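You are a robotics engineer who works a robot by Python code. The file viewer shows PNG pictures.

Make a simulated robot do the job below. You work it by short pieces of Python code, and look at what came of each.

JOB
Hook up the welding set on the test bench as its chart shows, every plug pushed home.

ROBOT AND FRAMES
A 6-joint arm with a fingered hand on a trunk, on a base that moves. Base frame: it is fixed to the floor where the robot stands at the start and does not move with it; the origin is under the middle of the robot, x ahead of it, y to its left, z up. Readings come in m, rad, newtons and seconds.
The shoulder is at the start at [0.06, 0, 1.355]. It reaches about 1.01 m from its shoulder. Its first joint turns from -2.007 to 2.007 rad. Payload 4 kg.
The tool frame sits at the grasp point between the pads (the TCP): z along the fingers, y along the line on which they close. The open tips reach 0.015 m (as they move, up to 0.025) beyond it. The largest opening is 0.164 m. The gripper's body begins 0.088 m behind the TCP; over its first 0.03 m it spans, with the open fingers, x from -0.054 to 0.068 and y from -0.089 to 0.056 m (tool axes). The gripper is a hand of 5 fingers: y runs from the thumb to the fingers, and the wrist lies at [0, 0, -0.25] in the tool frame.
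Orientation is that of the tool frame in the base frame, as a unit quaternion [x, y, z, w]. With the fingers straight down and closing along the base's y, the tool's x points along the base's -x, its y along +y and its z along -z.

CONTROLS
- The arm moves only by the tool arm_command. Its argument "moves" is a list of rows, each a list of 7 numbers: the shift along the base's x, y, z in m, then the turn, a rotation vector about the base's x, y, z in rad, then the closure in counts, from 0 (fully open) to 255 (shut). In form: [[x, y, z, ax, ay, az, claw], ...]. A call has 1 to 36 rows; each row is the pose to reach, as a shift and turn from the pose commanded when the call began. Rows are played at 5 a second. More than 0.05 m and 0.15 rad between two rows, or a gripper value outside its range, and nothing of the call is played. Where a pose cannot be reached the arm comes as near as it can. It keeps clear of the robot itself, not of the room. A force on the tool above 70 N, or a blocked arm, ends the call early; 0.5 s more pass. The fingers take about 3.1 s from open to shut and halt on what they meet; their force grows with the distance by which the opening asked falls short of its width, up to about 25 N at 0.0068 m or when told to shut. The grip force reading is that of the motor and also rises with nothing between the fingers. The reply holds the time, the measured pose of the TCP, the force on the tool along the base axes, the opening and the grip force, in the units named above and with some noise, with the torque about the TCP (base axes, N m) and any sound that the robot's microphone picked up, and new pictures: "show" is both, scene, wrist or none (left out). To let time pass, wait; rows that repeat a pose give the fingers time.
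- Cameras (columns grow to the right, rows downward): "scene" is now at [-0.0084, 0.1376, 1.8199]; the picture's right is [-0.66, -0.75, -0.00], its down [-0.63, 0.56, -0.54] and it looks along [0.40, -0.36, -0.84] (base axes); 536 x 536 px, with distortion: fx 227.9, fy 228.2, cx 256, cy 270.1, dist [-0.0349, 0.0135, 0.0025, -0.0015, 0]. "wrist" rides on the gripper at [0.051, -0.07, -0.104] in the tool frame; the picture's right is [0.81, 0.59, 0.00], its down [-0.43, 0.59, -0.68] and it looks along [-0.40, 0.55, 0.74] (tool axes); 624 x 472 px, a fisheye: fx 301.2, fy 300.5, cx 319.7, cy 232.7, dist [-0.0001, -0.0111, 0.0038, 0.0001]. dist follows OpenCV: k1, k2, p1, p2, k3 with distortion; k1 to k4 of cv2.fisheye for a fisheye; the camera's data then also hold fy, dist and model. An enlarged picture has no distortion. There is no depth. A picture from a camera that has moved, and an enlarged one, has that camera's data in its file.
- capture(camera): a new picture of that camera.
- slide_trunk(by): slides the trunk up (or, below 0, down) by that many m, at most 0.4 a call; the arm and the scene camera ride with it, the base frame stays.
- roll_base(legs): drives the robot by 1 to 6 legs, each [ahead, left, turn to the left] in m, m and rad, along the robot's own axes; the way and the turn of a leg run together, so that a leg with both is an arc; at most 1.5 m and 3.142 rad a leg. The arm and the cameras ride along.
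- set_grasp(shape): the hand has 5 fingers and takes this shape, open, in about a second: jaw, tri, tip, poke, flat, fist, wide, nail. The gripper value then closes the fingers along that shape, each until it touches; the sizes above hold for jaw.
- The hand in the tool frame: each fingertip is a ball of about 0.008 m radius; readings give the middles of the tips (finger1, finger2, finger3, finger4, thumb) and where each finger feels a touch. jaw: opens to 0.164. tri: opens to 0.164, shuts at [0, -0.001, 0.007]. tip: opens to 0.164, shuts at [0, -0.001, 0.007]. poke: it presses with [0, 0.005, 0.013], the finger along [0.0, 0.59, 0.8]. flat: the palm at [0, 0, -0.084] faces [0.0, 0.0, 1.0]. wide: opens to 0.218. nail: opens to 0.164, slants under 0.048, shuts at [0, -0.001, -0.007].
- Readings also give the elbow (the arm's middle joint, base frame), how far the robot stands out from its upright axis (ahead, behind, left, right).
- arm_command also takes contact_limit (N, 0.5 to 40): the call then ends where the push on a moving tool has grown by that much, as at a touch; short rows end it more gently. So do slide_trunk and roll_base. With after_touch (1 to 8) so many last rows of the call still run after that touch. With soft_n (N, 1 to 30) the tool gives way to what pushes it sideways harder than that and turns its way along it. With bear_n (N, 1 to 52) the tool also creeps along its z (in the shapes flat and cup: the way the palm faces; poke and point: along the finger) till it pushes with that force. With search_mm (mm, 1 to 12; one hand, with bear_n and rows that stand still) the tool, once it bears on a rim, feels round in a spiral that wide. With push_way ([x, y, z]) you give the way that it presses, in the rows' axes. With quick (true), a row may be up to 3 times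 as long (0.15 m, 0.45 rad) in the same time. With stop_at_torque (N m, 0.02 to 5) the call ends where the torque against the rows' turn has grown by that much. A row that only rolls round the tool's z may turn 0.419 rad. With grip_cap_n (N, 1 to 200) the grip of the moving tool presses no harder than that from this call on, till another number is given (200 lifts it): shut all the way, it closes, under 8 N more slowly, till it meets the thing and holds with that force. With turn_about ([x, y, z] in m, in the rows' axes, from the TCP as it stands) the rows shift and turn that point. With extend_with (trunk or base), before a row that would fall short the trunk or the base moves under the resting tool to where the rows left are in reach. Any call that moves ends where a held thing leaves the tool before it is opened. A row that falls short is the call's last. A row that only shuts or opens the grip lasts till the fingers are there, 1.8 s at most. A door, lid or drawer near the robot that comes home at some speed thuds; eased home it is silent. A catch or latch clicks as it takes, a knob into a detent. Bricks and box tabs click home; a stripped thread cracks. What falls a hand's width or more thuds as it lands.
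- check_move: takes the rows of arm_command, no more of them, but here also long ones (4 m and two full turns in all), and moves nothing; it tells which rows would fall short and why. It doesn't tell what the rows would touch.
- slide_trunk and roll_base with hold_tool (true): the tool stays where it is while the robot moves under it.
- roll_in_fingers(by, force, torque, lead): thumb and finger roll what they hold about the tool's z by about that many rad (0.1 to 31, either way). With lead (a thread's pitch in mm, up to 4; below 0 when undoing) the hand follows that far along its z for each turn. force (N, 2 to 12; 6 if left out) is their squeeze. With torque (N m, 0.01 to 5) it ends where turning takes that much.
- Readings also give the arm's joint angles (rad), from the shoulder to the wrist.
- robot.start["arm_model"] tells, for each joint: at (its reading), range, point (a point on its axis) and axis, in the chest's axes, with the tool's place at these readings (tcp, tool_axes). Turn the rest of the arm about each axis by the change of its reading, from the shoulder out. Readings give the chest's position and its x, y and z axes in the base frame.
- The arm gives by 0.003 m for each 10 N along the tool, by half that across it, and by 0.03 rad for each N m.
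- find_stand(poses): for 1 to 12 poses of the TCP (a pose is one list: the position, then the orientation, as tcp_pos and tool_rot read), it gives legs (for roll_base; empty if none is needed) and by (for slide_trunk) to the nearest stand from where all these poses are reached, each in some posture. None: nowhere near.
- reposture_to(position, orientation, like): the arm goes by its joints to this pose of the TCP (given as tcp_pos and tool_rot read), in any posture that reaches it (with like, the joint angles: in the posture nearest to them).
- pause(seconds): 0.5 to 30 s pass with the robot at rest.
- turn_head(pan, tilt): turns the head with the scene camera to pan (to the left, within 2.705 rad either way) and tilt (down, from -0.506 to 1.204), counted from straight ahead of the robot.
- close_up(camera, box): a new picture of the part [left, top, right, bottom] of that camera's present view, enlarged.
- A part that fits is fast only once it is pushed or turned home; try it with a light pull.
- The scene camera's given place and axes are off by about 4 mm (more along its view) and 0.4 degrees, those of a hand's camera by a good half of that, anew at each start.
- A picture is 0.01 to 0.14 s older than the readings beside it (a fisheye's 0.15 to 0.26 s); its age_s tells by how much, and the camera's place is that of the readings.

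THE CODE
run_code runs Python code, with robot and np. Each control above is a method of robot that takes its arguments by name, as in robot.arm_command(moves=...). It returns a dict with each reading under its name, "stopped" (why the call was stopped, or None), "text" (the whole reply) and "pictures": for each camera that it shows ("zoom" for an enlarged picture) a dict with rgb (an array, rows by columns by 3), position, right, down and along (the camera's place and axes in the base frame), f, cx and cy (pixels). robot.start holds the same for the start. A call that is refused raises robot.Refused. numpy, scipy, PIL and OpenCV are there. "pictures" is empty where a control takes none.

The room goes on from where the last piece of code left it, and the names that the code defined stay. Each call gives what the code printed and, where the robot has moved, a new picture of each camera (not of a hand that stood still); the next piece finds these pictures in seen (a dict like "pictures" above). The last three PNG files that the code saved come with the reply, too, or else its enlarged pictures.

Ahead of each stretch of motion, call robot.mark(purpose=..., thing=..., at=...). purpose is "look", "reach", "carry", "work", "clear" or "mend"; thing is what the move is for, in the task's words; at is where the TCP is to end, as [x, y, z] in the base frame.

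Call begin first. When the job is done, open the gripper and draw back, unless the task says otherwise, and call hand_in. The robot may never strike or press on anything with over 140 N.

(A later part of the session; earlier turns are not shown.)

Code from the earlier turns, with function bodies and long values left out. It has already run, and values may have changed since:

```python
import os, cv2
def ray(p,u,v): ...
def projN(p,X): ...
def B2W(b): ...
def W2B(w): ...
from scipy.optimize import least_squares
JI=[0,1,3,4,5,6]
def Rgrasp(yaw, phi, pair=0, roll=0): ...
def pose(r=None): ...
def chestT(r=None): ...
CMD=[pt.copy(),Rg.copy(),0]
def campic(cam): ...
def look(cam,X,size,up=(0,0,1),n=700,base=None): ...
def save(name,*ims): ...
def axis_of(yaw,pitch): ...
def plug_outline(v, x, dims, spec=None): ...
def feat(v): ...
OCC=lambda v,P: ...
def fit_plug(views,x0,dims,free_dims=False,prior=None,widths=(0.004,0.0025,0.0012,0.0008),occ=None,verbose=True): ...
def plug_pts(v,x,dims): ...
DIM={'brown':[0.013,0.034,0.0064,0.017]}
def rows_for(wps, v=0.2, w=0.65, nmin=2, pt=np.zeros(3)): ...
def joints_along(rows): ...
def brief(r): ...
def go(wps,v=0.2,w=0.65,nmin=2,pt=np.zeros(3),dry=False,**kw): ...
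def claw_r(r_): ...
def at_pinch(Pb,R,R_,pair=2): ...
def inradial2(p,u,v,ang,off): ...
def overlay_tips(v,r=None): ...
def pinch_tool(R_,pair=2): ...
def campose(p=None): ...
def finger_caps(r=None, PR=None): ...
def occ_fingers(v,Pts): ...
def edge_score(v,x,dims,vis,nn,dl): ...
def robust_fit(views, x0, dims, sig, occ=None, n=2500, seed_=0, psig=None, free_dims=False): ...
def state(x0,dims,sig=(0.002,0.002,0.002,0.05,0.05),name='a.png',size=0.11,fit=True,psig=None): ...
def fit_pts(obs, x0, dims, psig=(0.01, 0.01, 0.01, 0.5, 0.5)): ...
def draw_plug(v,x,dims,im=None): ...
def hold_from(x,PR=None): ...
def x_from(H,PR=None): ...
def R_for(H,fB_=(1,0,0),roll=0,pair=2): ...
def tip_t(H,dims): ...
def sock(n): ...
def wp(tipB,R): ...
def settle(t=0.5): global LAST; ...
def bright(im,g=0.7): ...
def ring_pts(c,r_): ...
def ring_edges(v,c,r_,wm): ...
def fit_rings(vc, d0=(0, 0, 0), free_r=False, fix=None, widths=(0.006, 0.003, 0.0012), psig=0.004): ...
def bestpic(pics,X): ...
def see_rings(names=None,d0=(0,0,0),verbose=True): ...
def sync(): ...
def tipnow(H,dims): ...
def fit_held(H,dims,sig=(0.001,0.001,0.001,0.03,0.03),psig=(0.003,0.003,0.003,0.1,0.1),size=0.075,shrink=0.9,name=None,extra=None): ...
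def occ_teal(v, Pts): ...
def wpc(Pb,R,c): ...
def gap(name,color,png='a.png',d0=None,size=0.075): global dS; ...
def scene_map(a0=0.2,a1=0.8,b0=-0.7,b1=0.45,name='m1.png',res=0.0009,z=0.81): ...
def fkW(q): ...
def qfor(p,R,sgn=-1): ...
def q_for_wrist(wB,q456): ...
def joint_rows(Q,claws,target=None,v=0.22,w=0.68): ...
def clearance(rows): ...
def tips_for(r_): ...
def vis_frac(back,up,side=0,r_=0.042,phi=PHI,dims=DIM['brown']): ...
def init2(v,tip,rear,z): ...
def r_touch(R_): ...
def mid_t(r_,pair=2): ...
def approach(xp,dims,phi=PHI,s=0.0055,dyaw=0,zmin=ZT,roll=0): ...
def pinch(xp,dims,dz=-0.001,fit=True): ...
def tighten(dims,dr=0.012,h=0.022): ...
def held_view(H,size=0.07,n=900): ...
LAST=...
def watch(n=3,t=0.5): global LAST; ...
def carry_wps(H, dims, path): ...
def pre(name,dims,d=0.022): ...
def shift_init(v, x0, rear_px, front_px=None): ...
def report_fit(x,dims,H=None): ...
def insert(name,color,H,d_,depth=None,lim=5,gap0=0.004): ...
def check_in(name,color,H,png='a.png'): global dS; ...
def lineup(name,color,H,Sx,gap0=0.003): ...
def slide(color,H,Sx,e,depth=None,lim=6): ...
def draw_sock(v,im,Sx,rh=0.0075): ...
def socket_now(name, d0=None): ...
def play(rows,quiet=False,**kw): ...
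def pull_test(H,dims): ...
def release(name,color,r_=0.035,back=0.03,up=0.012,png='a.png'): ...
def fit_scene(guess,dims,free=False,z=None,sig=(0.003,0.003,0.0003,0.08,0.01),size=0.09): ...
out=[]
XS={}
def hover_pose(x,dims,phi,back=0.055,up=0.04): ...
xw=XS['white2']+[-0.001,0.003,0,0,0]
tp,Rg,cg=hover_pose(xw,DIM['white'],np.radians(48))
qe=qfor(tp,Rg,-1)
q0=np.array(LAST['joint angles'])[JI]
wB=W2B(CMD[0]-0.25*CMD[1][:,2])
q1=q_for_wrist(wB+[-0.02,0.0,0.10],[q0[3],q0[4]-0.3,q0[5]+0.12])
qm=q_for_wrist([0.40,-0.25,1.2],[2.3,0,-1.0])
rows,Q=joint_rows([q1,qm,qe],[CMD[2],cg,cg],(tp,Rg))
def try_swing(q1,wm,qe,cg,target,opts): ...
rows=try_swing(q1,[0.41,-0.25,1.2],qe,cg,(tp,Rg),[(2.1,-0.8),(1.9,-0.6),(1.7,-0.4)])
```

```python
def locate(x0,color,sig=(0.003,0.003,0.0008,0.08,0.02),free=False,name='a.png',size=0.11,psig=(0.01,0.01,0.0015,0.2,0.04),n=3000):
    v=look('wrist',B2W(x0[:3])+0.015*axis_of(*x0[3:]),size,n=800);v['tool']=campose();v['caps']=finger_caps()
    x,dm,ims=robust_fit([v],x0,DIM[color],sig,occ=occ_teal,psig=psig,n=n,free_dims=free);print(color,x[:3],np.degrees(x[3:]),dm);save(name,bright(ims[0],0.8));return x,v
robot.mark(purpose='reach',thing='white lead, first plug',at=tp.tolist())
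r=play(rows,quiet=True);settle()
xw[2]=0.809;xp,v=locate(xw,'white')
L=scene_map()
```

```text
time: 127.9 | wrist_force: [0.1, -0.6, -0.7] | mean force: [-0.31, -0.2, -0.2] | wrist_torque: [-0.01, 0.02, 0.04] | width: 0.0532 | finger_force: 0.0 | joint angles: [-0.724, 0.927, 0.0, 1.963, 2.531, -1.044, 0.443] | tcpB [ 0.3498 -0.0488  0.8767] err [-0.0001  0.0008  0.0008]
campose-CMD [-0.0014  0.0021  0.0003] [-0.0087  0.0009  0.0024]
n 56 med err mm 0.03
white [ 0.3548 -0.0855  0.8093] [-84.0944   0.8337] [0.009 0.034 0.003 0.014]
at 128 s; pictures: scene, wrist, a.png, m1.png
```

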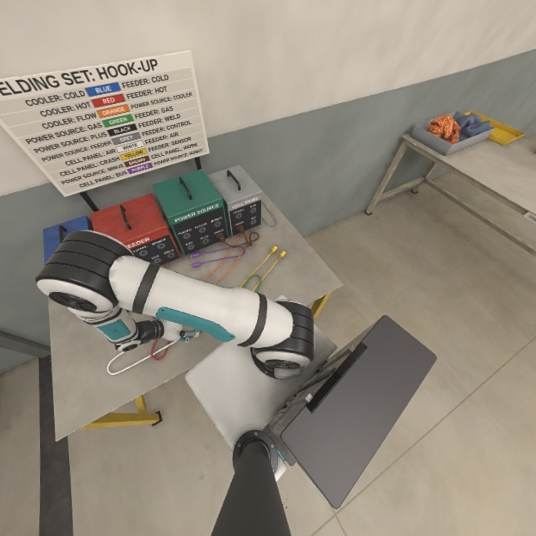

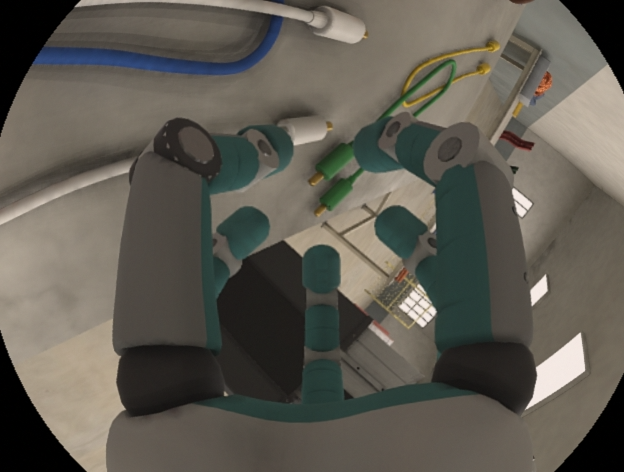

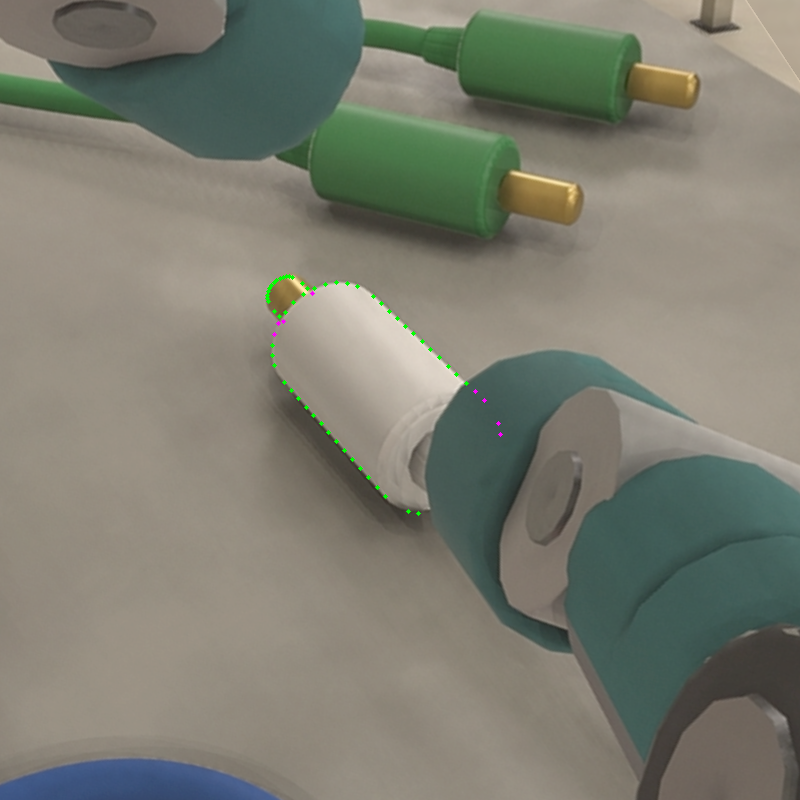

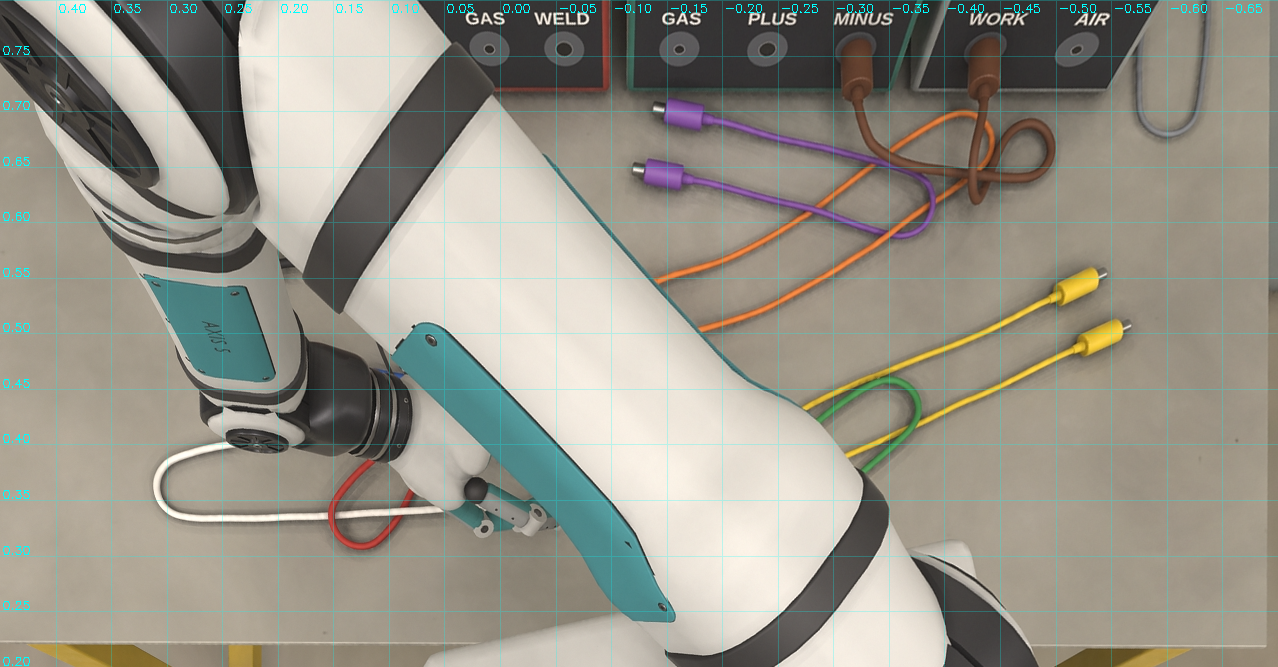

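```python
robot.mark(purpose='reach',thing='white lead, first plug',at=B2W(xp[:3]).tolist())
M=approach(xp-[0,0,0.002,0,0],DIM['white'],phi=np.radians(48),s=0.006,zmin=0.805)
x1,v=state(xp,DIM['white'],sig=(0.001,0.001,0.0007,0.03,0.01),size=0.08)
```

```text
STOPPED stopped in row 5: the force on the tool changed by as much as was asked; the commanded pose now lies on the row's line, as far along as the tool got
time: 131.6 | wrist_force: [-0.5, -0.1, -0.5] | mean force: [0.34, -0.02, -0.33] | wrist_torque: [0.01, -0.03, 0.01] | width: 0.0375 | finger_force: 0.8 | touch: [-, -, -, [-0.0195, -0.0111, 0.0072], [-0.0062, -0.0233, 0.007]] | joint angles: [-0.628, 1.019, 0.0, 2.012, 2.381, -0.913, 0.529] | tcpB [ 0.3573 -0.1039  0.8303] err [ 0.001  -0.0005 -0.0001]
campose-CMD [-0.0001 -0.      0.    ] [-0.0002  0.0001  0.    ]
tips rel. wanted (f,l,z) [array([ 0.0028, -0.016 ,  0.0066]), array([0.0018, 0.0162, 0.0056])] z [np.float64(0.8116), np.float64(0.8106)] touch [None, None, None, array([ 0.346 , -0.0963,  0.8105]), array([ 0.3637, -0.093 ,  0.809 ])]
tipsB [array([ 0.3385, -0.096 ,  0.8116]), array([ 0.3705, -0.0917,  0.8106])] tips [[0.0231, -0.0068, 0.0059], [0.014, 0.0199, 0.0052], [-0.0136, 0.0198, 0.0059], [-0.0254, -0.0066, 0.0057], [-0.0002, -0.0267, 0.0054]]
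touchB [None, None, None, array([ 0.346 , -0.0963,  0.8105]), array([ 0.3637, -0.093 ,  0.809 ])]
n 16 med err mm 0.07
plug [ 0.3541 -0.0867  0.8108] [-78.8803   0.1353]
at 132 s; pictures: scene, wrist, a.png
```

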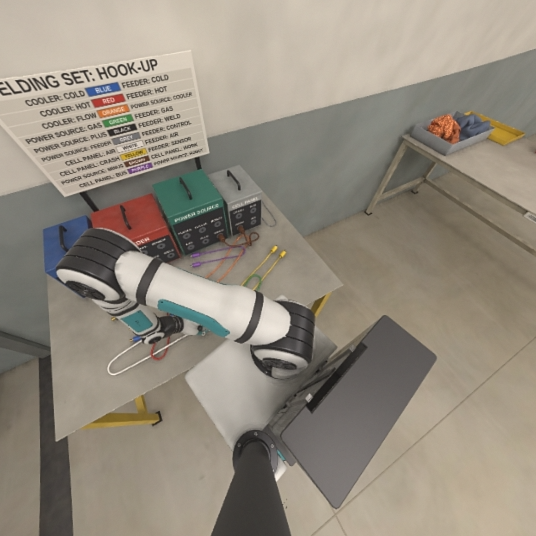

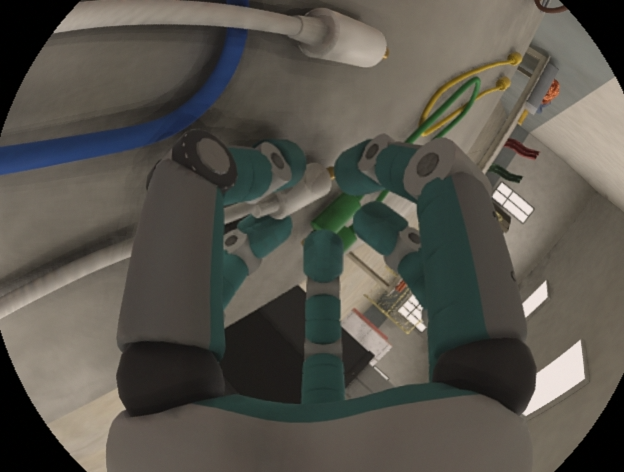

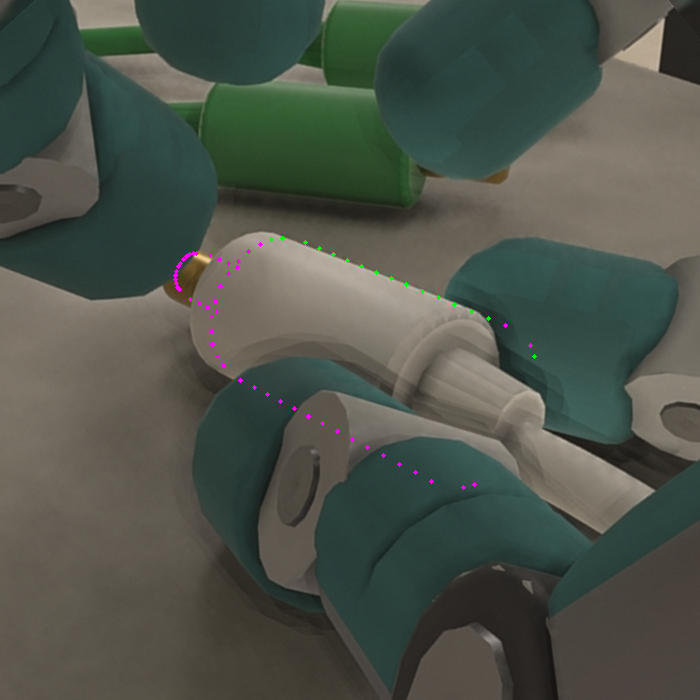

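```python
def touch_rel(x,dims):
    P,R=campose();C=B2W(x[:3]);f=axis_of(*x[3:]);l=np.cross([0,0,1],f);l/=np.linalg.norm(l);u=np.cross(f,l)
    print('tips (s,l,u)',[(1000*np.array([(P+R@np.array(t)-C)@e for e in(f,l,u)])).round(1).tolist() for t in LAST['fingertips']])
    print('touch (s,l,u)',[None if t is None else(1000*np.array([(P+R@np.array(t)-C)@e for e in(f,l,u)])).round(1).tolist() for t in LAST.get('touch') or []])
c=claw_r(0.0205)
r=play([[0,0,-0.002,0,0,0,c],[0,0,-0.004,0,0,0,c]],grip_cap_n=6,quiet=True);watch(3)
x0=x1.copy();x0[:3]+=[0,-0.003,0];x0[3]=np.radians(-84)
x2,v=state(x0,DIM['white'],sig=(0.0015,0.002,0.002,0.04,0.06),size=0.08);touch_rel(x2,DIM['white'])
```

```text
w 0.0362 ff 3.1 F [0.26, 0.49, 1.08] r [21.3 21.7 20.5 24.1 23.8] z [3.2 5.  5.2 4.7 5.8] ang4 190 touch [0, 0, 0, 1, 1]
w 0.0362 ff 3.0 F [0.25, 0.53, 1.32] r [21.3 21.7 20.5 24.1 24.9] z [3.2 5.  5.2 4.7 5.9] ang4 190 touch [0, 0, 0, 1, 1]
w 0.0358 ff 2.7 F [0.68, 0.5, 0.95] r [21.3 21.7 21.4 22.8 24.9] z [3.2 5.  4.9 5.1 5.9] ang4 190 touch [0, 0, 0, 1, 1]
tipsB [array([ 0.3392, -0.099 ,  0.8118]), array([ 0.3693, -0.094 ,  0.8083])] tips [[0.0204, -0.006, 0.0032], [0.0128, 0.0175, 0.005], [-0.0129, 0.0171, 0.0049], [-0.0225, -0.0039, 0.0051], [-0.0002, -0.0249, 0.0059]]
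touchB [None, None, None, array([ 0.3465, -0.0976,  0.8112]), array([ 0.3636, -0.0964,  0.8061])]
n 20 med err mm 0.01
plug [ 0.3564 -0.0916  0.811 ] [-82.1893  -1.4824]
tips (s,l,u) [[20.1, 17.4, 20.0], [30.2, -2.9, 29.9], [19.4, -23.1, 18.3], [5.0, -18.0, 0.9], [4.2, 12.4, -2.6]]
touch (s,l,u) [None, None, None, [4.6, -10.7, 0.3], [5.8, 6.4, -4.7]]
at 134 s; pictures: scene, wrist, a.png
```

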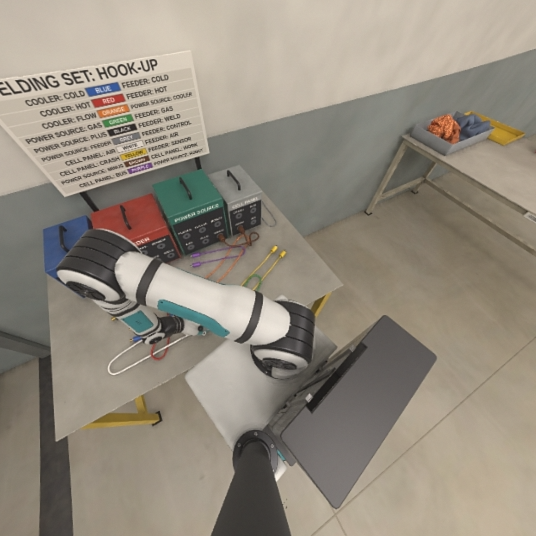

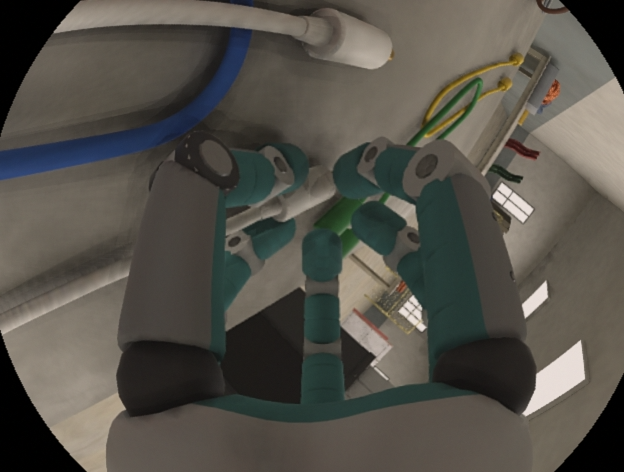

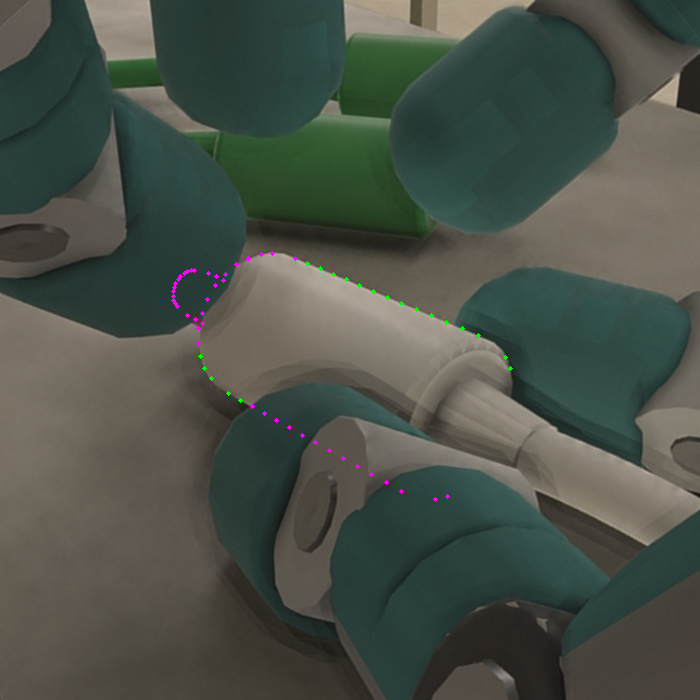

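```python
H=hold_from(x2);c=claw_r(0.016)
robot.mark(purpose='carry',thing='white plug to CELL PANEL: AIR',at=(CMD[0]+[0,0,0.01]).tolist())
r=play([[0,0,0,0,0,0,c],[0,0,0.002,0,0,0,c],[0,0,0.006,0,0,0,c],[0,0,0.010,0,0,0,c]],grip_cap_n=9,quiet=True);watch(2)
x0=x_from(H);x0[2]+=0.004
x2,v=state(x0,DIM['white'],sig=(0.0015,0.002,0.003,0.04,0.1),size=0.07);touch_rel(x2,DIM['white'])
```

```text
w 0.0333 ff 3.7 F [0.07, 0.0, -0.62] r [18.  19.9 18.3 20.5 23.7] z [3.6 3.5 4.3 4.4 5.2] ang4 189 touch [0, 0, 0, 1, 1]
w 0.0333 ff 4.5 F [0.1, -0.03, -0.92] r [18.  19.9 18.3 20.5 23.7] z [3.6 3.5 4.3 4.4 5.2] ang4 189 touch [0, 0, 0, 1, 1]
tipsB [array([ 0.3418, -0.0988,  0.8232]), array([ 0.3695, -0.0932,  0.8188])] tips [[0.0174, -0.0048, 0.0036], [0.0112, 0.0165, 0.0035], [-0.0105, 0.015, 0.0043], [-0.0203, -0.0031, 0.0044], [-0.0005, -0.0237, 0.0052]]
touchB [None, None, None, array([ 0.3476, -0.0986,  0.8225]), array([ 0.365 , -0.0946,  0.8192])]
n 17 med err mm 0.01
plug [ 0.3582 -0.0913  0.8215] [-82.5293  -1.7772]
tips (s,l,u) [[19.0, 13.9, 18.1], [27.1, -3.9, 28.6], [18.2, -20.3, 17.5], [5.2, -17.3, 1.9], [3.4, 10.9, -2.6]]
touch (s,l,u) [None, None, None, [5.7, -11.5, 1.2], [4.2, 6.3, -2.2]]
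at 137 s; pictures: scene, wrist, a.png
```

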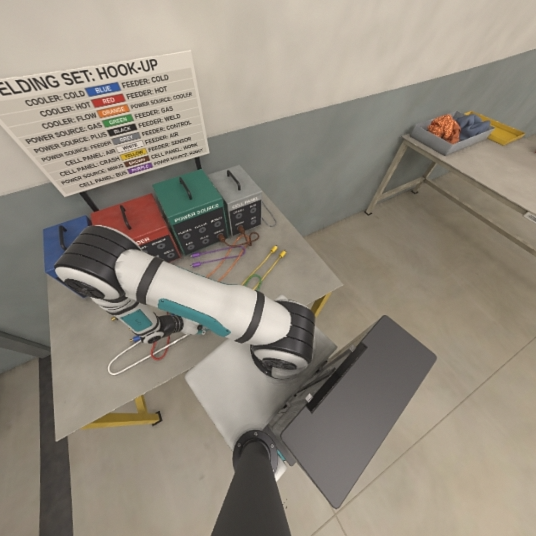

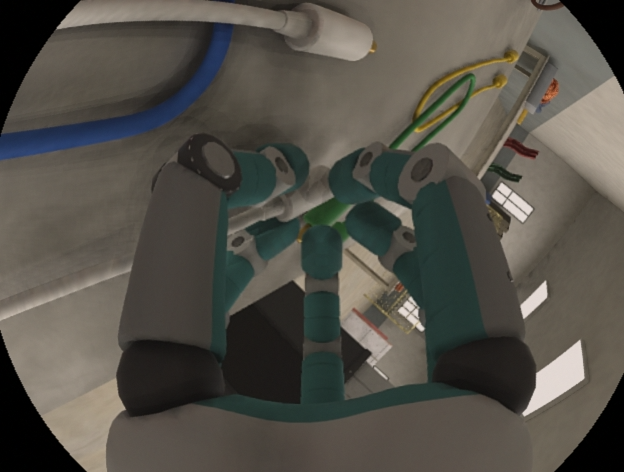

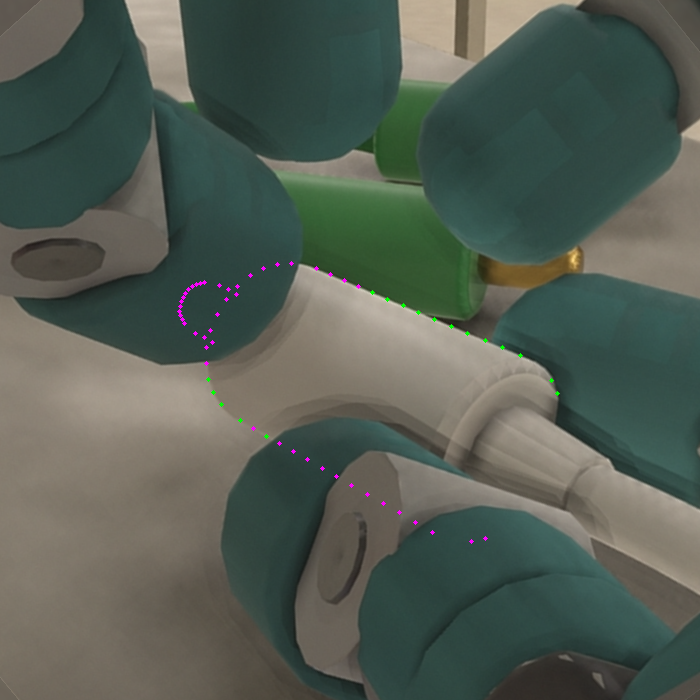

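```python
H=hold_from(x2);c=claw_r(0.012)
r=play([[0,0,0,0,0,0,c],[0,0,0,0,0,0,c]],grip_cap_n=18,quiet=True);watch(2)
x0=x_from(H);x0[2]+=0.003
x2,v=state(x0,DIM['white'],sig=(0.0015,0.002,0.003,0.04,0.1),size=0.07);touch_rel(x2,DIM['white'])
```

```text
w 0.0294 ff 8.5 F [-0.01, 0.32, 0.19] r [12.  12.8 12.7 18.6 21.2] z [1.3 2.1 0.8 3.6 5.3] ang4 178 touch [0, 0, 0, 1, 1]
w 0.0294 ff 8.4 F [-0.27, 0.34, -0.45] r [12.  12.8 12.7 18.6 21.2] z [1.3 2.1 0.8 3.6 5.3] ang4 178 touch [0, 0, 0, 1, 1]
tipsB [array([ 0.3412, -0.1009,  0.8268]), array([ 0.3691, -0.095 ,  0.8207])] tips [[0.0112, -0.0042, 0.0013], [0.0083, 0.0098, 0.0021], [-0.007, 0.0106, 0.0008], [-0.0186, 0.0007, 0.0036], [0.0006, -0.0212, 0.0053]]
touchB [None, None, None, array([ 0.3458, -0.1001,  0.826 ]), array([ 0.3621, -0.0959,  0.8218])]
n 10 med err mm 0.02
plug [ 0.3584 -0.0921  0.8255] [-82.011   -2.3273]
tips (s,l,u) [[14.2, 8.4, 13.3], [20.6, -2.4, 20.2], [13.7, -15.0, 14.7], [6.3, -18.3, 1.5], [4.6, 10.1, -4.6]]
touch (s,l,u) [None, None, None, [6.1, -13.6, 0.8], [4.5, 3.1, -3.5]]
at 138 s; pictures: scene, wrist, a.png
```

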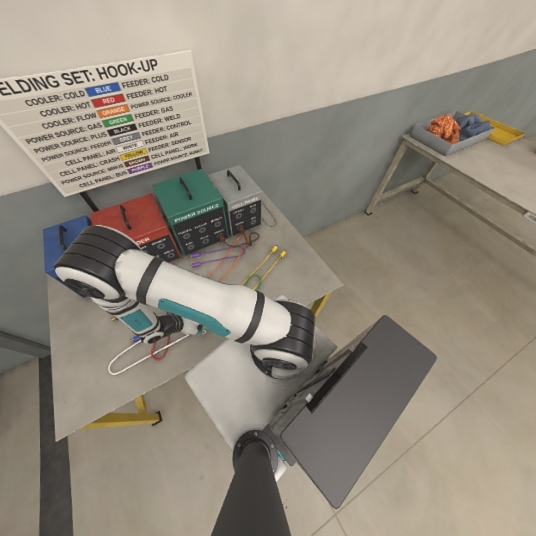

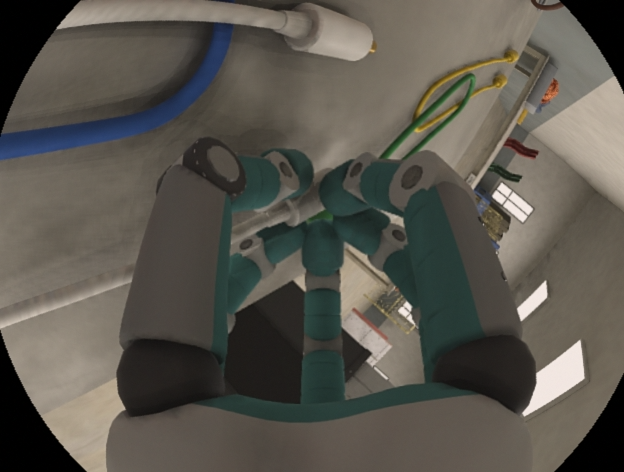

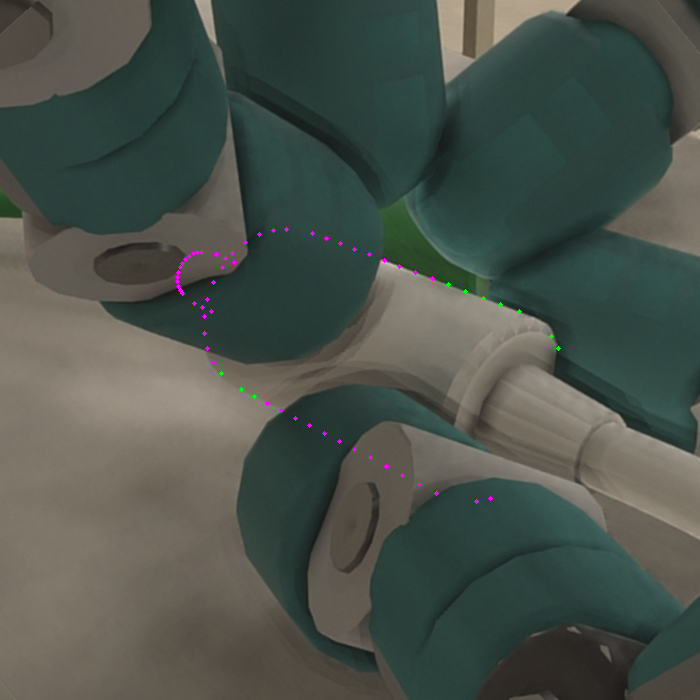

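```python
def enhance(im,lo=None,hi=None):
    lab=cv2.cvtColor(im,cv2.COLOR_RGB2Lab);lab[...,0]=cv2.createCLAHE(3.0,(3,3)).apply(lab[...,0]);return bright(cv2.cvtColor(lab,cv2.COLOR_Lab2RGB),0.8)
H=hold_from(x2)
v,x0=held_view(H,size=0.05,n=900)
vw1=look('wrist',B2W([0.428,-0.095,0.809]),0.08,n=900);vw1['tool']=campose();vw1['caps']=finger_caps()
x,dm,ims=robust_fit([vw1],np.r_[0.428,-0.080,0.809,np.radians(-87),0],DIM['white'],(0.003,0.003,0.0005,0.05,0.01),psig=(0.01,0.01,0.0003,0.2,0.01),n=3000,free_dims=True);print(x,dm)
save('a.png',enhance(v['rgb']),enhance(ims[0]))
```

```text
n 58 med err mm 0.02
[ 0.4306 -0.0809  0.809  -1.5031  0.0016] [0.0092 0.0342 0.0036 0.0138]
at 138 s; pictures: a.png
```

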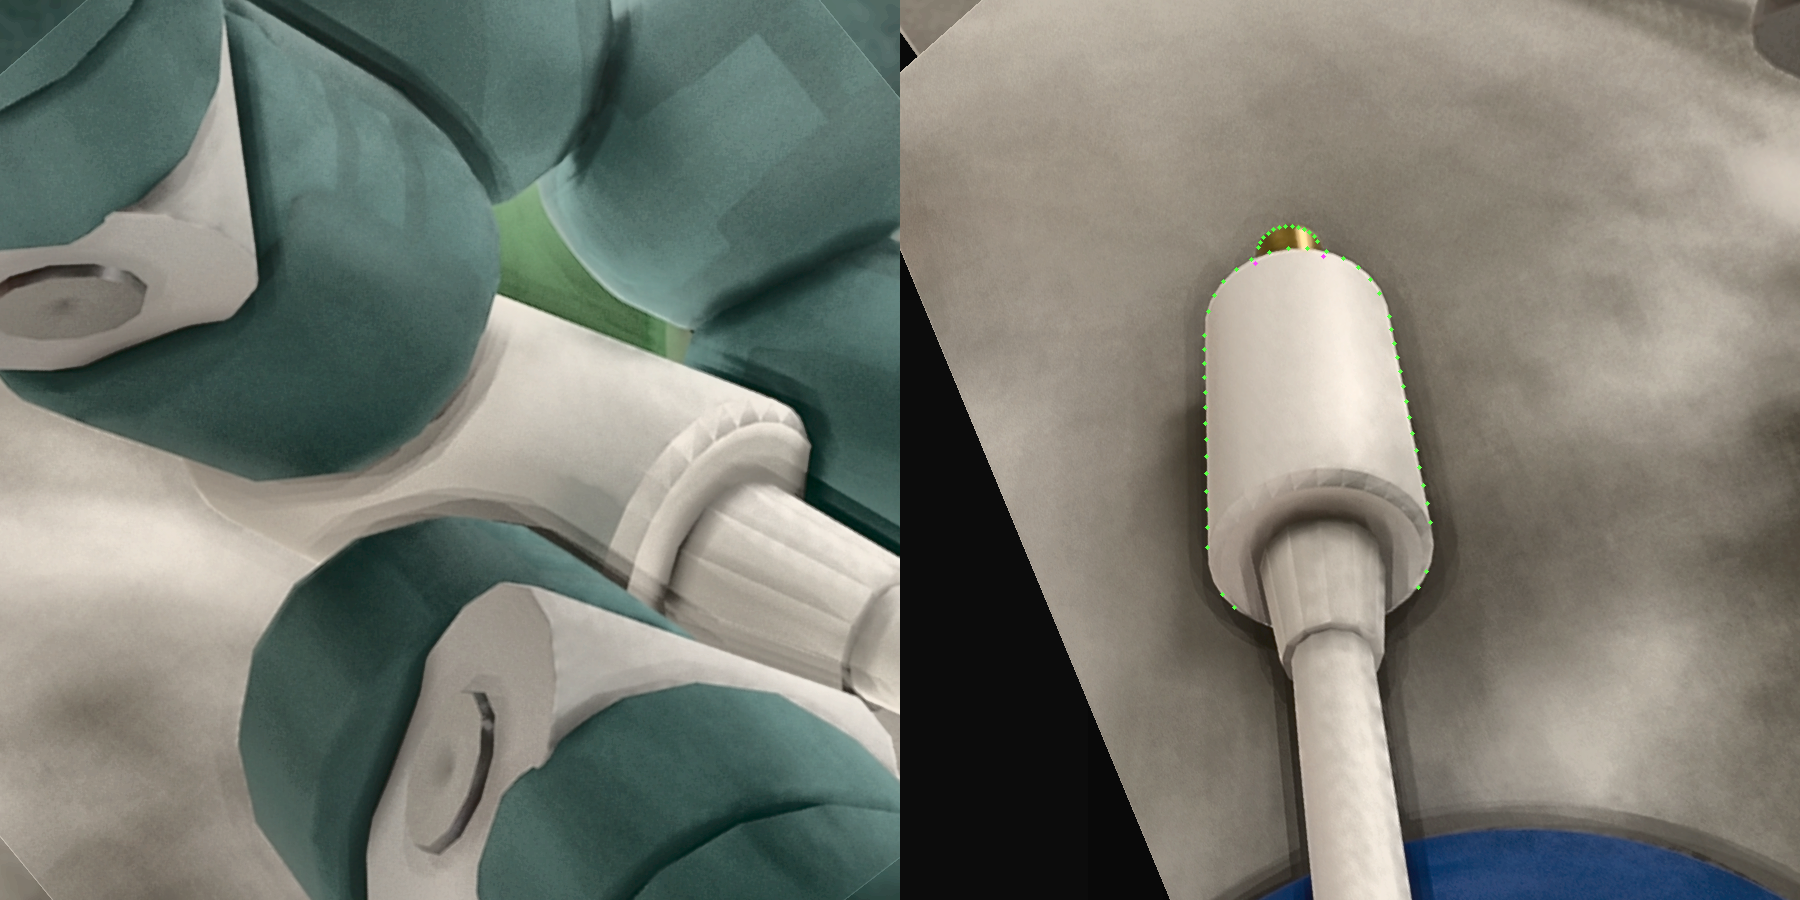

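```python
for c_ in('white','blue','red','green'):DIM[c_]=[0.009,0.034,0.0034,0.014]
def obs_std(v,dims,outer=(),inner=(),rear=(),front=(),side=(),tip=(),pside=()):
    R_,L,Rp,Lp=dims
    return [(v,k,list(p)) for k,p in[(('c',0.0012,R_),outer),(('c',0.0,R_-0.0012),inner),(('c',0.0003,R_-0.0003),rear),(('c',L-0.0003,R_-0.0003),front),(('s',R_),side),(('c',L+Lp-0.0003,Rp-0.0003),tip),(('s',Rp),pside)] if len(p)]
obs=obs_std(v,DIM['white'],outer=[(695,422),(662,452),(632,495),(610,548)],inner=[(770,421),(740,430),(705,452),(668,495),(640,545),(630,585)],front=[(190,465),(200,492),(222,515)],side=[(498,294),(600,334),(700,372),(760,395),(255,532),(310,560)])
xm=fit_pts(obs,x0,DIM['white']);H=report_fit(xm,DIM['white']);touch_rel(xm,DIM['white'])
save('a.png',draw_plug(v,xm,DIM['white'],enhance(v['rgb'])))
```

```text
rms 0.5519141528722548 sd [0.0012 0.0016 0.0009 0.02   0.0125]
plug [ 0.3562 -0.0928  0.8242] [-77.6656  -0.2658] tips s [15.  20.7 12.8  4.6  4.9] radial [17.  20.8 20.7 16.6 12.6] phi_eff 48
tips (s,l,u) [[15.0, 9.6, 14.1], [20.7, -1.7, 20.7], [12.8, -13.7, 15.4], [4.6, -16.4, 2.5], [4.9, 12.1, -3.5]]
touch (s,l,u) [None, None, None, [4.8, -11.7, 1.8], [4.3, 5.1, -2.4]]
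at 138 s; pictures: a.png
```

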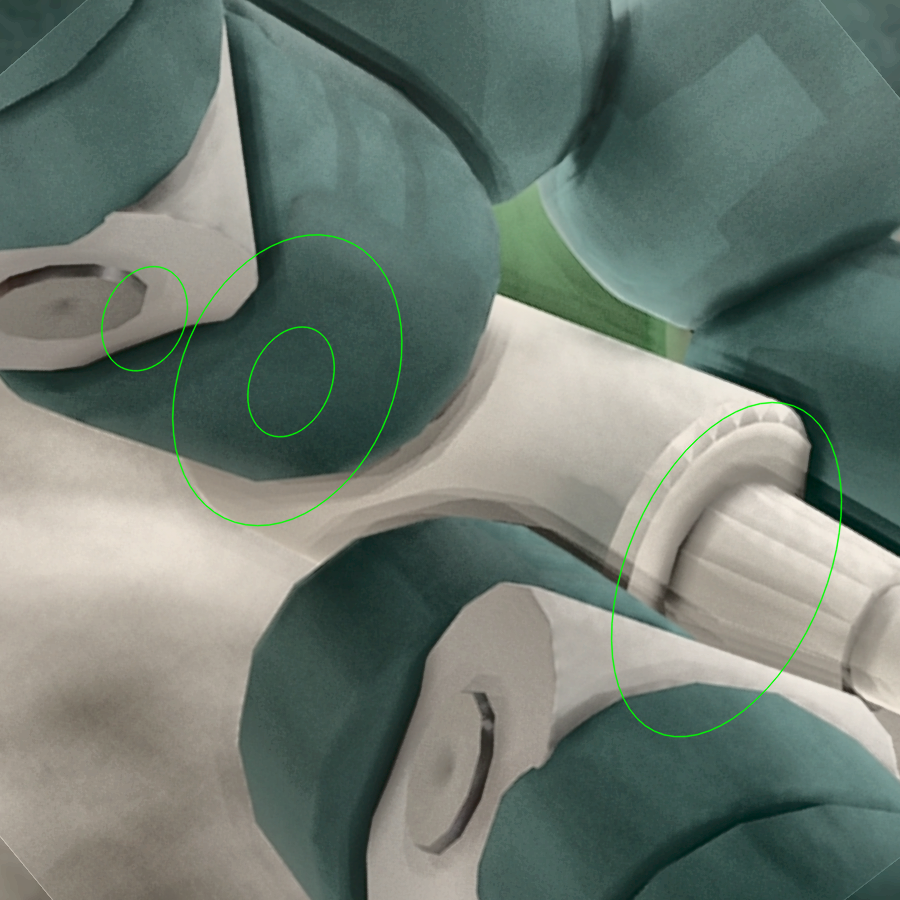

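```python
sync();dS0=np.array([-0.003,0.0033,0.0008])
path=[([0.36,-0.12,0.85],-78,0),([0.41,-0.28,0.865],-68,0),([0.51,-0.48,0.87],-45,0),([0.58,-0.535,0.868],-15,0),(pre('c_air',DIM['white'],0.018),0,0)]
wps=carry_wps(H,DIM['white'],path);rows=go(wps,v=0.16,w=0.6,pt=H[0],dry=True);print(clearance(rows).min(0))
robot.mark(purpose='carry',thing='white plug to CELL PANEL: AIR',at=wps[-1][0].tolist())
r=go(wps,v=0.16,w=0.6,pt=H[0],quiet=True);watch(1)
v,x0=held_view(H,size=0.07);save('a.png',draw_plug(v,x0,DIM['white'],enhance(v['rgb'])))
```

```text
rows 22 maxerr 9.102486439206575e-06 margins [1.1124 1.1447 0.1991 0.4863 0.4964 2.1366] min|q6| 0.5745424351659818 end [ 0.7792  0.9829  1.8481 -0.6291 -0.5745  0.8653]
[0.0051 0.0132]
w 0.0266 ff 12.5 F [-0.45, 0.78, -0.11] r [ 8.   9.9  9.9 16.  20.7] z [-0.1  0.8  0.3  3.1  5.2] ang4 166 touch [0, 0, 0, 1, 1]
at 144 s; pictures: scene, wrist, a.png
```

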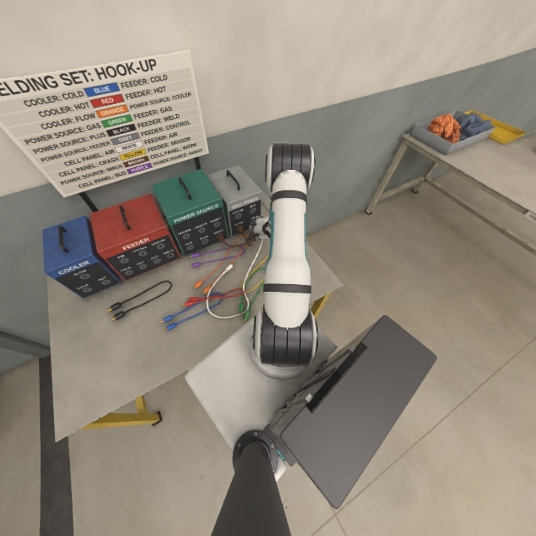

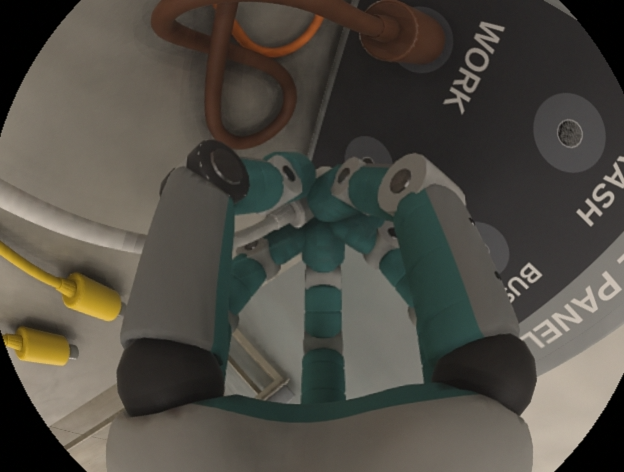

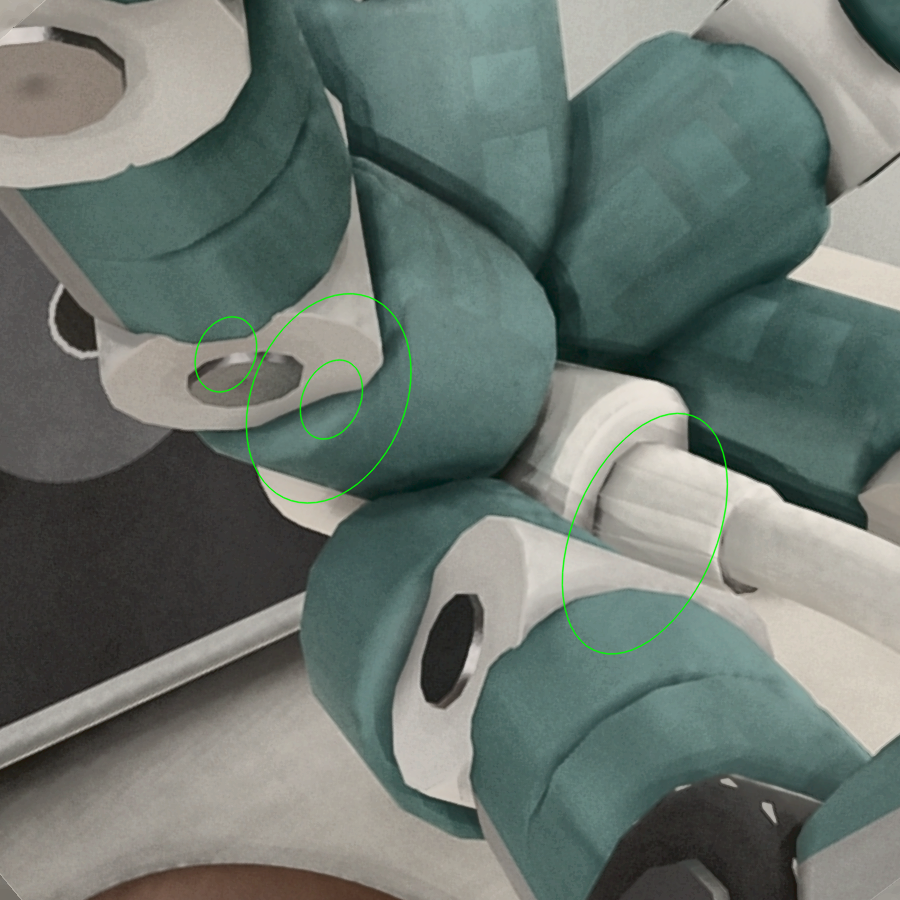

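```python
v,x0=held_view(H,size=0.05,n=1000);save('a.png',enhance(v['rgb']))
L=scene_map()
```

```text
at 144 s; pictures: a.png, m1.png
```

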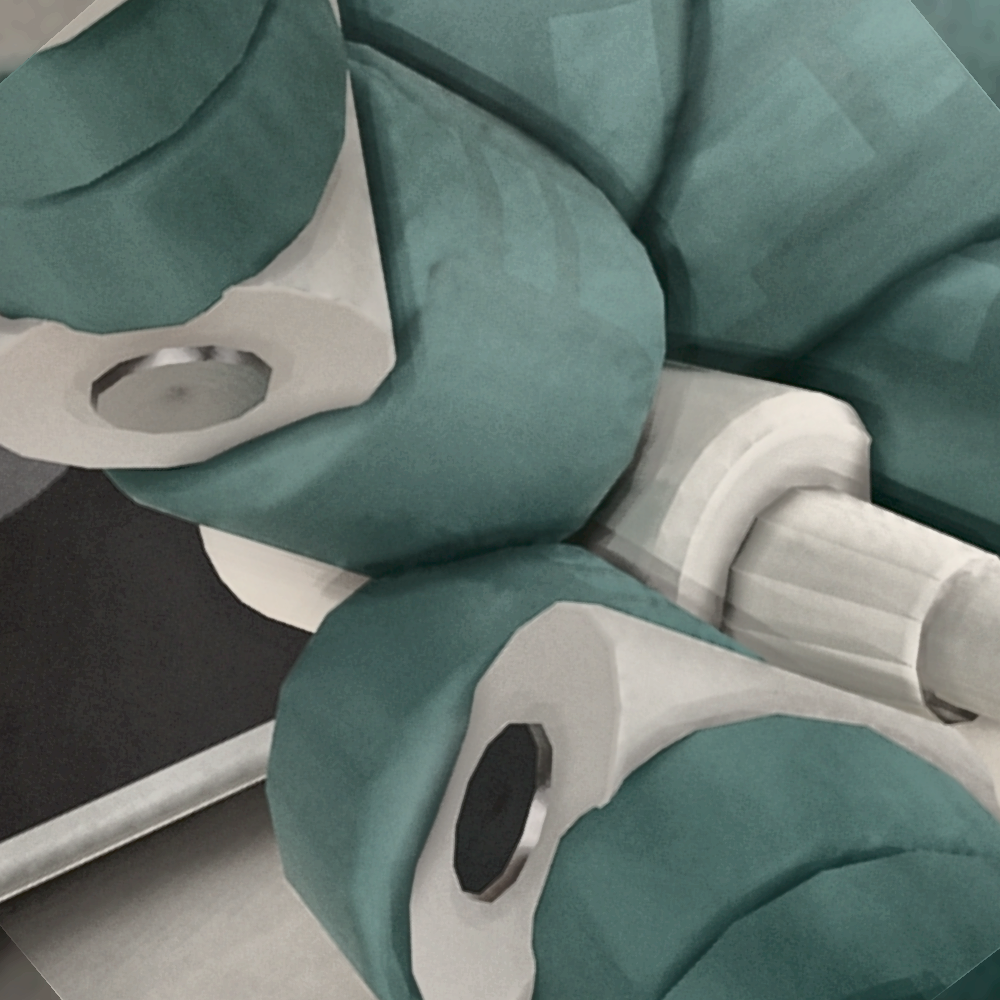

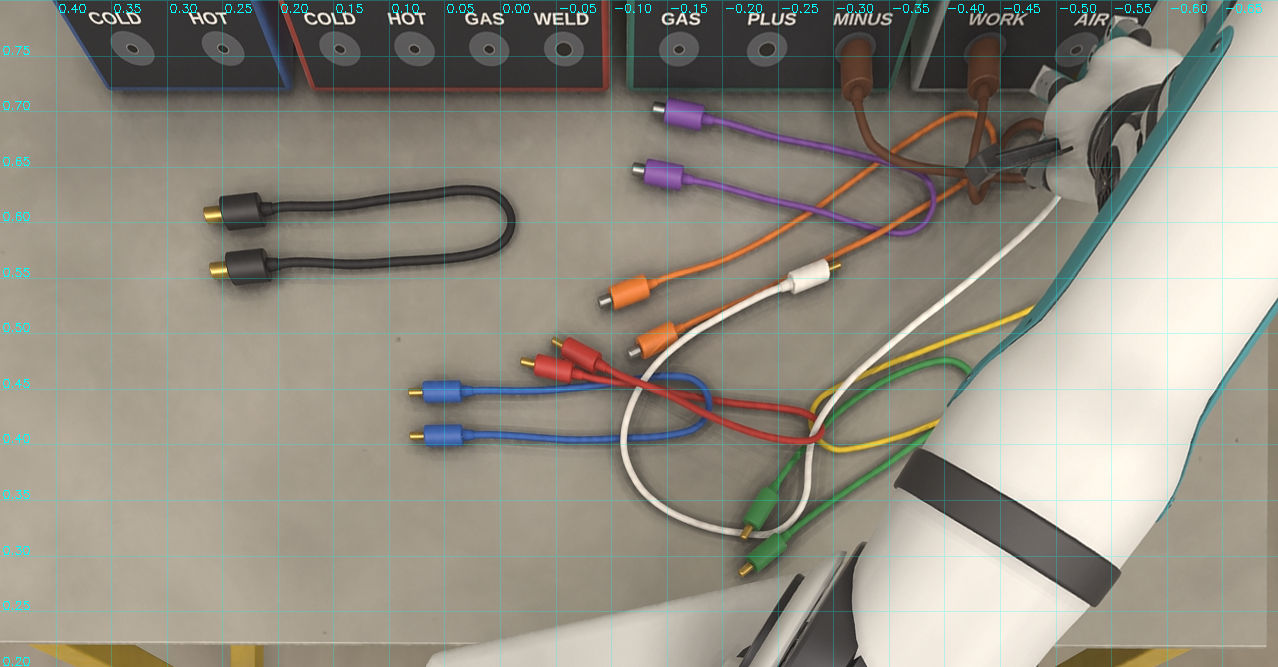

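```python
_lsq=least_squares
def fit_pts(obs,x0,dims,psig=(0.01,0.01,0.01,0.5,0.5),tact=None):
    x0=np.array(x0,float);t=np.linspace(0,2*np.pi,721)
    if tact:
        P_,R_=campose();T_=np.array(LAST['fingertips']);mid=P_+R_@(0.5*(T_[3]+T_[4]));ax=R_@(T_[4]-T_[3]);ax/=np.linalg.norm(ax)
    def circ(x,s,r_):
        f=axis_of(x[3],x[4]);e1=np.cross(f,[0,0,1]);e1/=np.linalg.norm(e1);e2=np.cross(f,e1)
        return B2W(x[:3])+s*f+r_*(np.cos(t)[:,None]*e1+np.sin(t)[:,None]*e2)
    def res(x):
        out=[];f=axis_of(x[3],x[4]);C=B2W(x[:3])
        for v,k,pts in obs:
            sc=v['f']/np.linalg.norm(C-v['position'])
            if k[0]=='c':
                uv=np.stack(projN(v,circ(x,k[1],k[2])),-1)
                for p in pts:
                    j=min(np.argmin(np.linalg.norm(uv-p,axis=1)),719);d=uv[j+1]-uv[j];out.append((d[0]*(p[1]-uv[j,1])-d[1]*(p[0]-uv[j,0]))/(np.linalg.norm(d)+1e-12)/sc/0.00015)
            else:
                for p in pts:
                    o,d=ray(v,*p);n=np.cross(d,f);out.append((abs((C-o)@n)/np.linalg.norm(n)-k[1])/0.00012)
        if tact:
            d=mid-C;d=d-f*(d@f);out.append((d@ax-tact[0])/tact[1])
        return np.r_[out,(x-x0)/np.array(psig)]
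    s=least_squares(res,x0,x_scale=[1e-3]*3+[.03,.03],loss='soft_l1');cov=np.linalg.inv(s.jac.T@s.jac);print('rms %.2f'%np.sqrt(np.mean(s.fun**2)),'sd',np.sqrt(np.diag(cov)))
    return s.x
obs=obs_std(v,DIM['white'],outer=[(745,415),(705,452),(675,495),(657,540)],inner=[(810,418),(775,428),(735,458),(703,502),(685,550),(680,590)],front=[(200,528),(205,555),(222,580),(242,603)],side=[(668,362),(740,377),(800,388),(280,621),(312,632)],rear=[(835,395),(858,413)])
xi=shift_init(v,x0,(770,555),(330,480))
xm=fit_pts(obs,xi,DIM['white']);report_fit(xm,DIM['white']);touch_rel(xm,DIM['white']);print('tip',xm[:3]+0.048*W2B(axis_of(*xm[3:])))
xm=fit_pts(obs,xi,DIM['white'],tact=(-0.0018,0.0007));H=report_fit(xm,DIM['white']);print('tip',xm[:3]+0.048*W2B(axis_of(*xm[3:])))
Sx=socket_now('c_air',dS0);print(Sx)
save('a.png',draw_plug(v,xm,DIM['white'],enhance(v['rgb'])))
```

```text
rms 1.07 sd [0.0003 0.0002 0.0002 0.0062 0.006 ]
plug [ 0.6513 -0.4959  0.8584] [ 0.3247 -7.6421] tips s [ 7.  12.7  7.6  3.7  2.4] radial [15.1 20.4 17.9 15.2 13.5] phi_eff 55
tips (s,l,u) [[7.0, 8.5, 12.5], [12.7, 1.3, 20.4], [7.6, -9.0, 15.5], [3.7, -14.0, 5.9], [2.4, 12.8, -4.2]]
touch (s,l,u) [None, None, None, [3.4, -10.3, 4.6], [2.8, 8.7, -2.3]]
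tip [ 0.6989 -0.4956  0.852 ]
rms 1.05 sd [0.0008 0.0009 0.0005 0.0111 0.0062]
plug [ 0.6506 -0.495   0.8588] [-0.1682 -7.6408] tips s [ 7.7 13.5  8.4  4.6  3.1] radial [14.4 20.  18.  15.8 12.9] phi_eff 55
tip [ 0.6982 -0.4952  0.8524]
rings shift [-0.0016  0.0051  0.002 ] {'c_work': (46, 0.2), 'c_crash': (72, 0.11)}
own ring [-0.0019  0.0057  0.0019] [(34, 0.04)]
[ 0.7151 -0.4924  0.8569]
at 144 s; pictures: a.png
```

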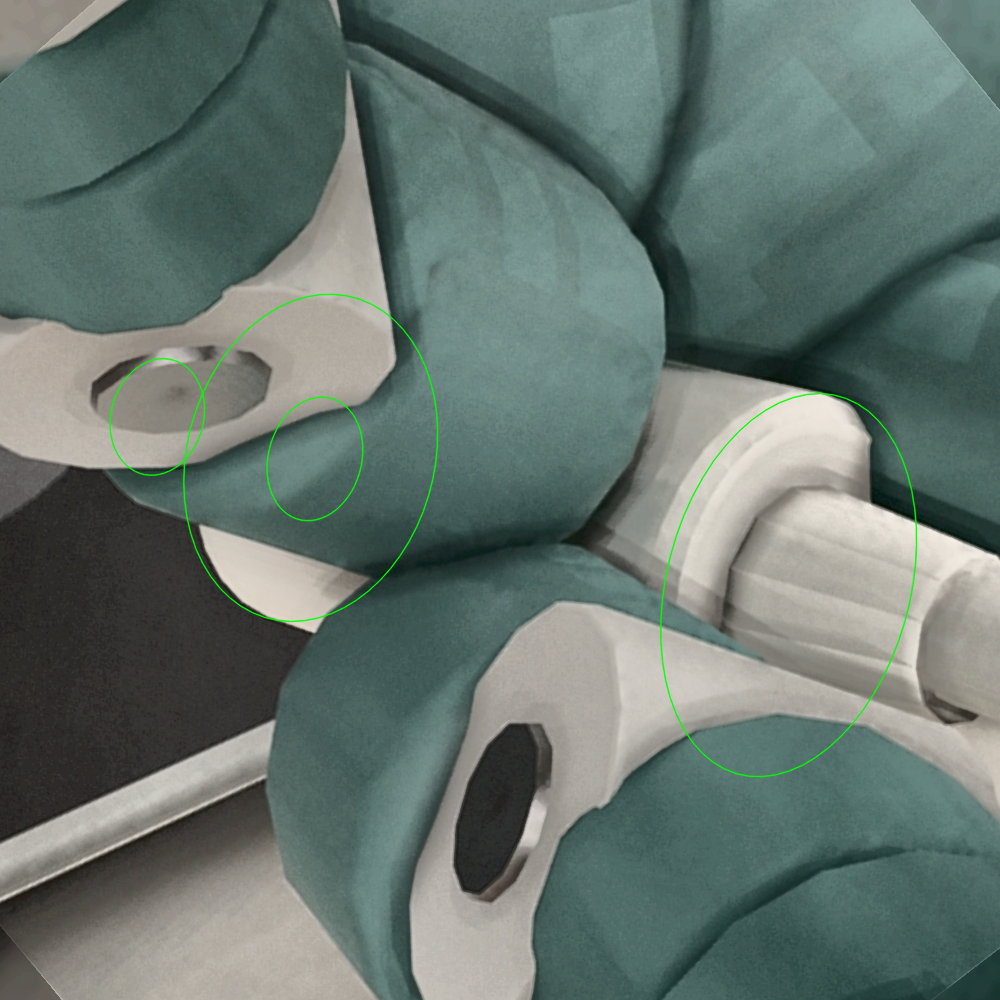

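```python
dS=Sx-sock('c_air')
e=lineup('c_air','white',H,Sx)
Sx=socket_now('c_air');e=tipnow(H,DIM['white'])-Sx;print(e)
v,x0=held_view(H,size=0.06,n=1000);save('a.png',draw_sock(v,draw_plug(v,x0,DIM['white'],enhance(v['rgb'])),Sx,0.0042))
```

```text
w 0.0264 ff 12.6 F [-0.71, 0.6, -0.37] r [ 8.   9.9  9.9 17.3 20.7] z [-0.1  0.8  0.3  3.1  5.2] ang4 171 touch [0, 0, 0, 1, 1]
tip-S by pose [-0.0026 -0.0016 -0.0014]
rings shift [-0.0016  0.0037  0.0016] {'c_work': (44, 0.14), 'c_air': (32, 0.32), 'c_crash': (72, 0.14)}
own ring [-0.0018  0.0042  0.0014] [(31, 0.03)]
[-0.0027 -0.0001 -0.0009]
at 146 s; pictures: scene, wrist, a.png
```

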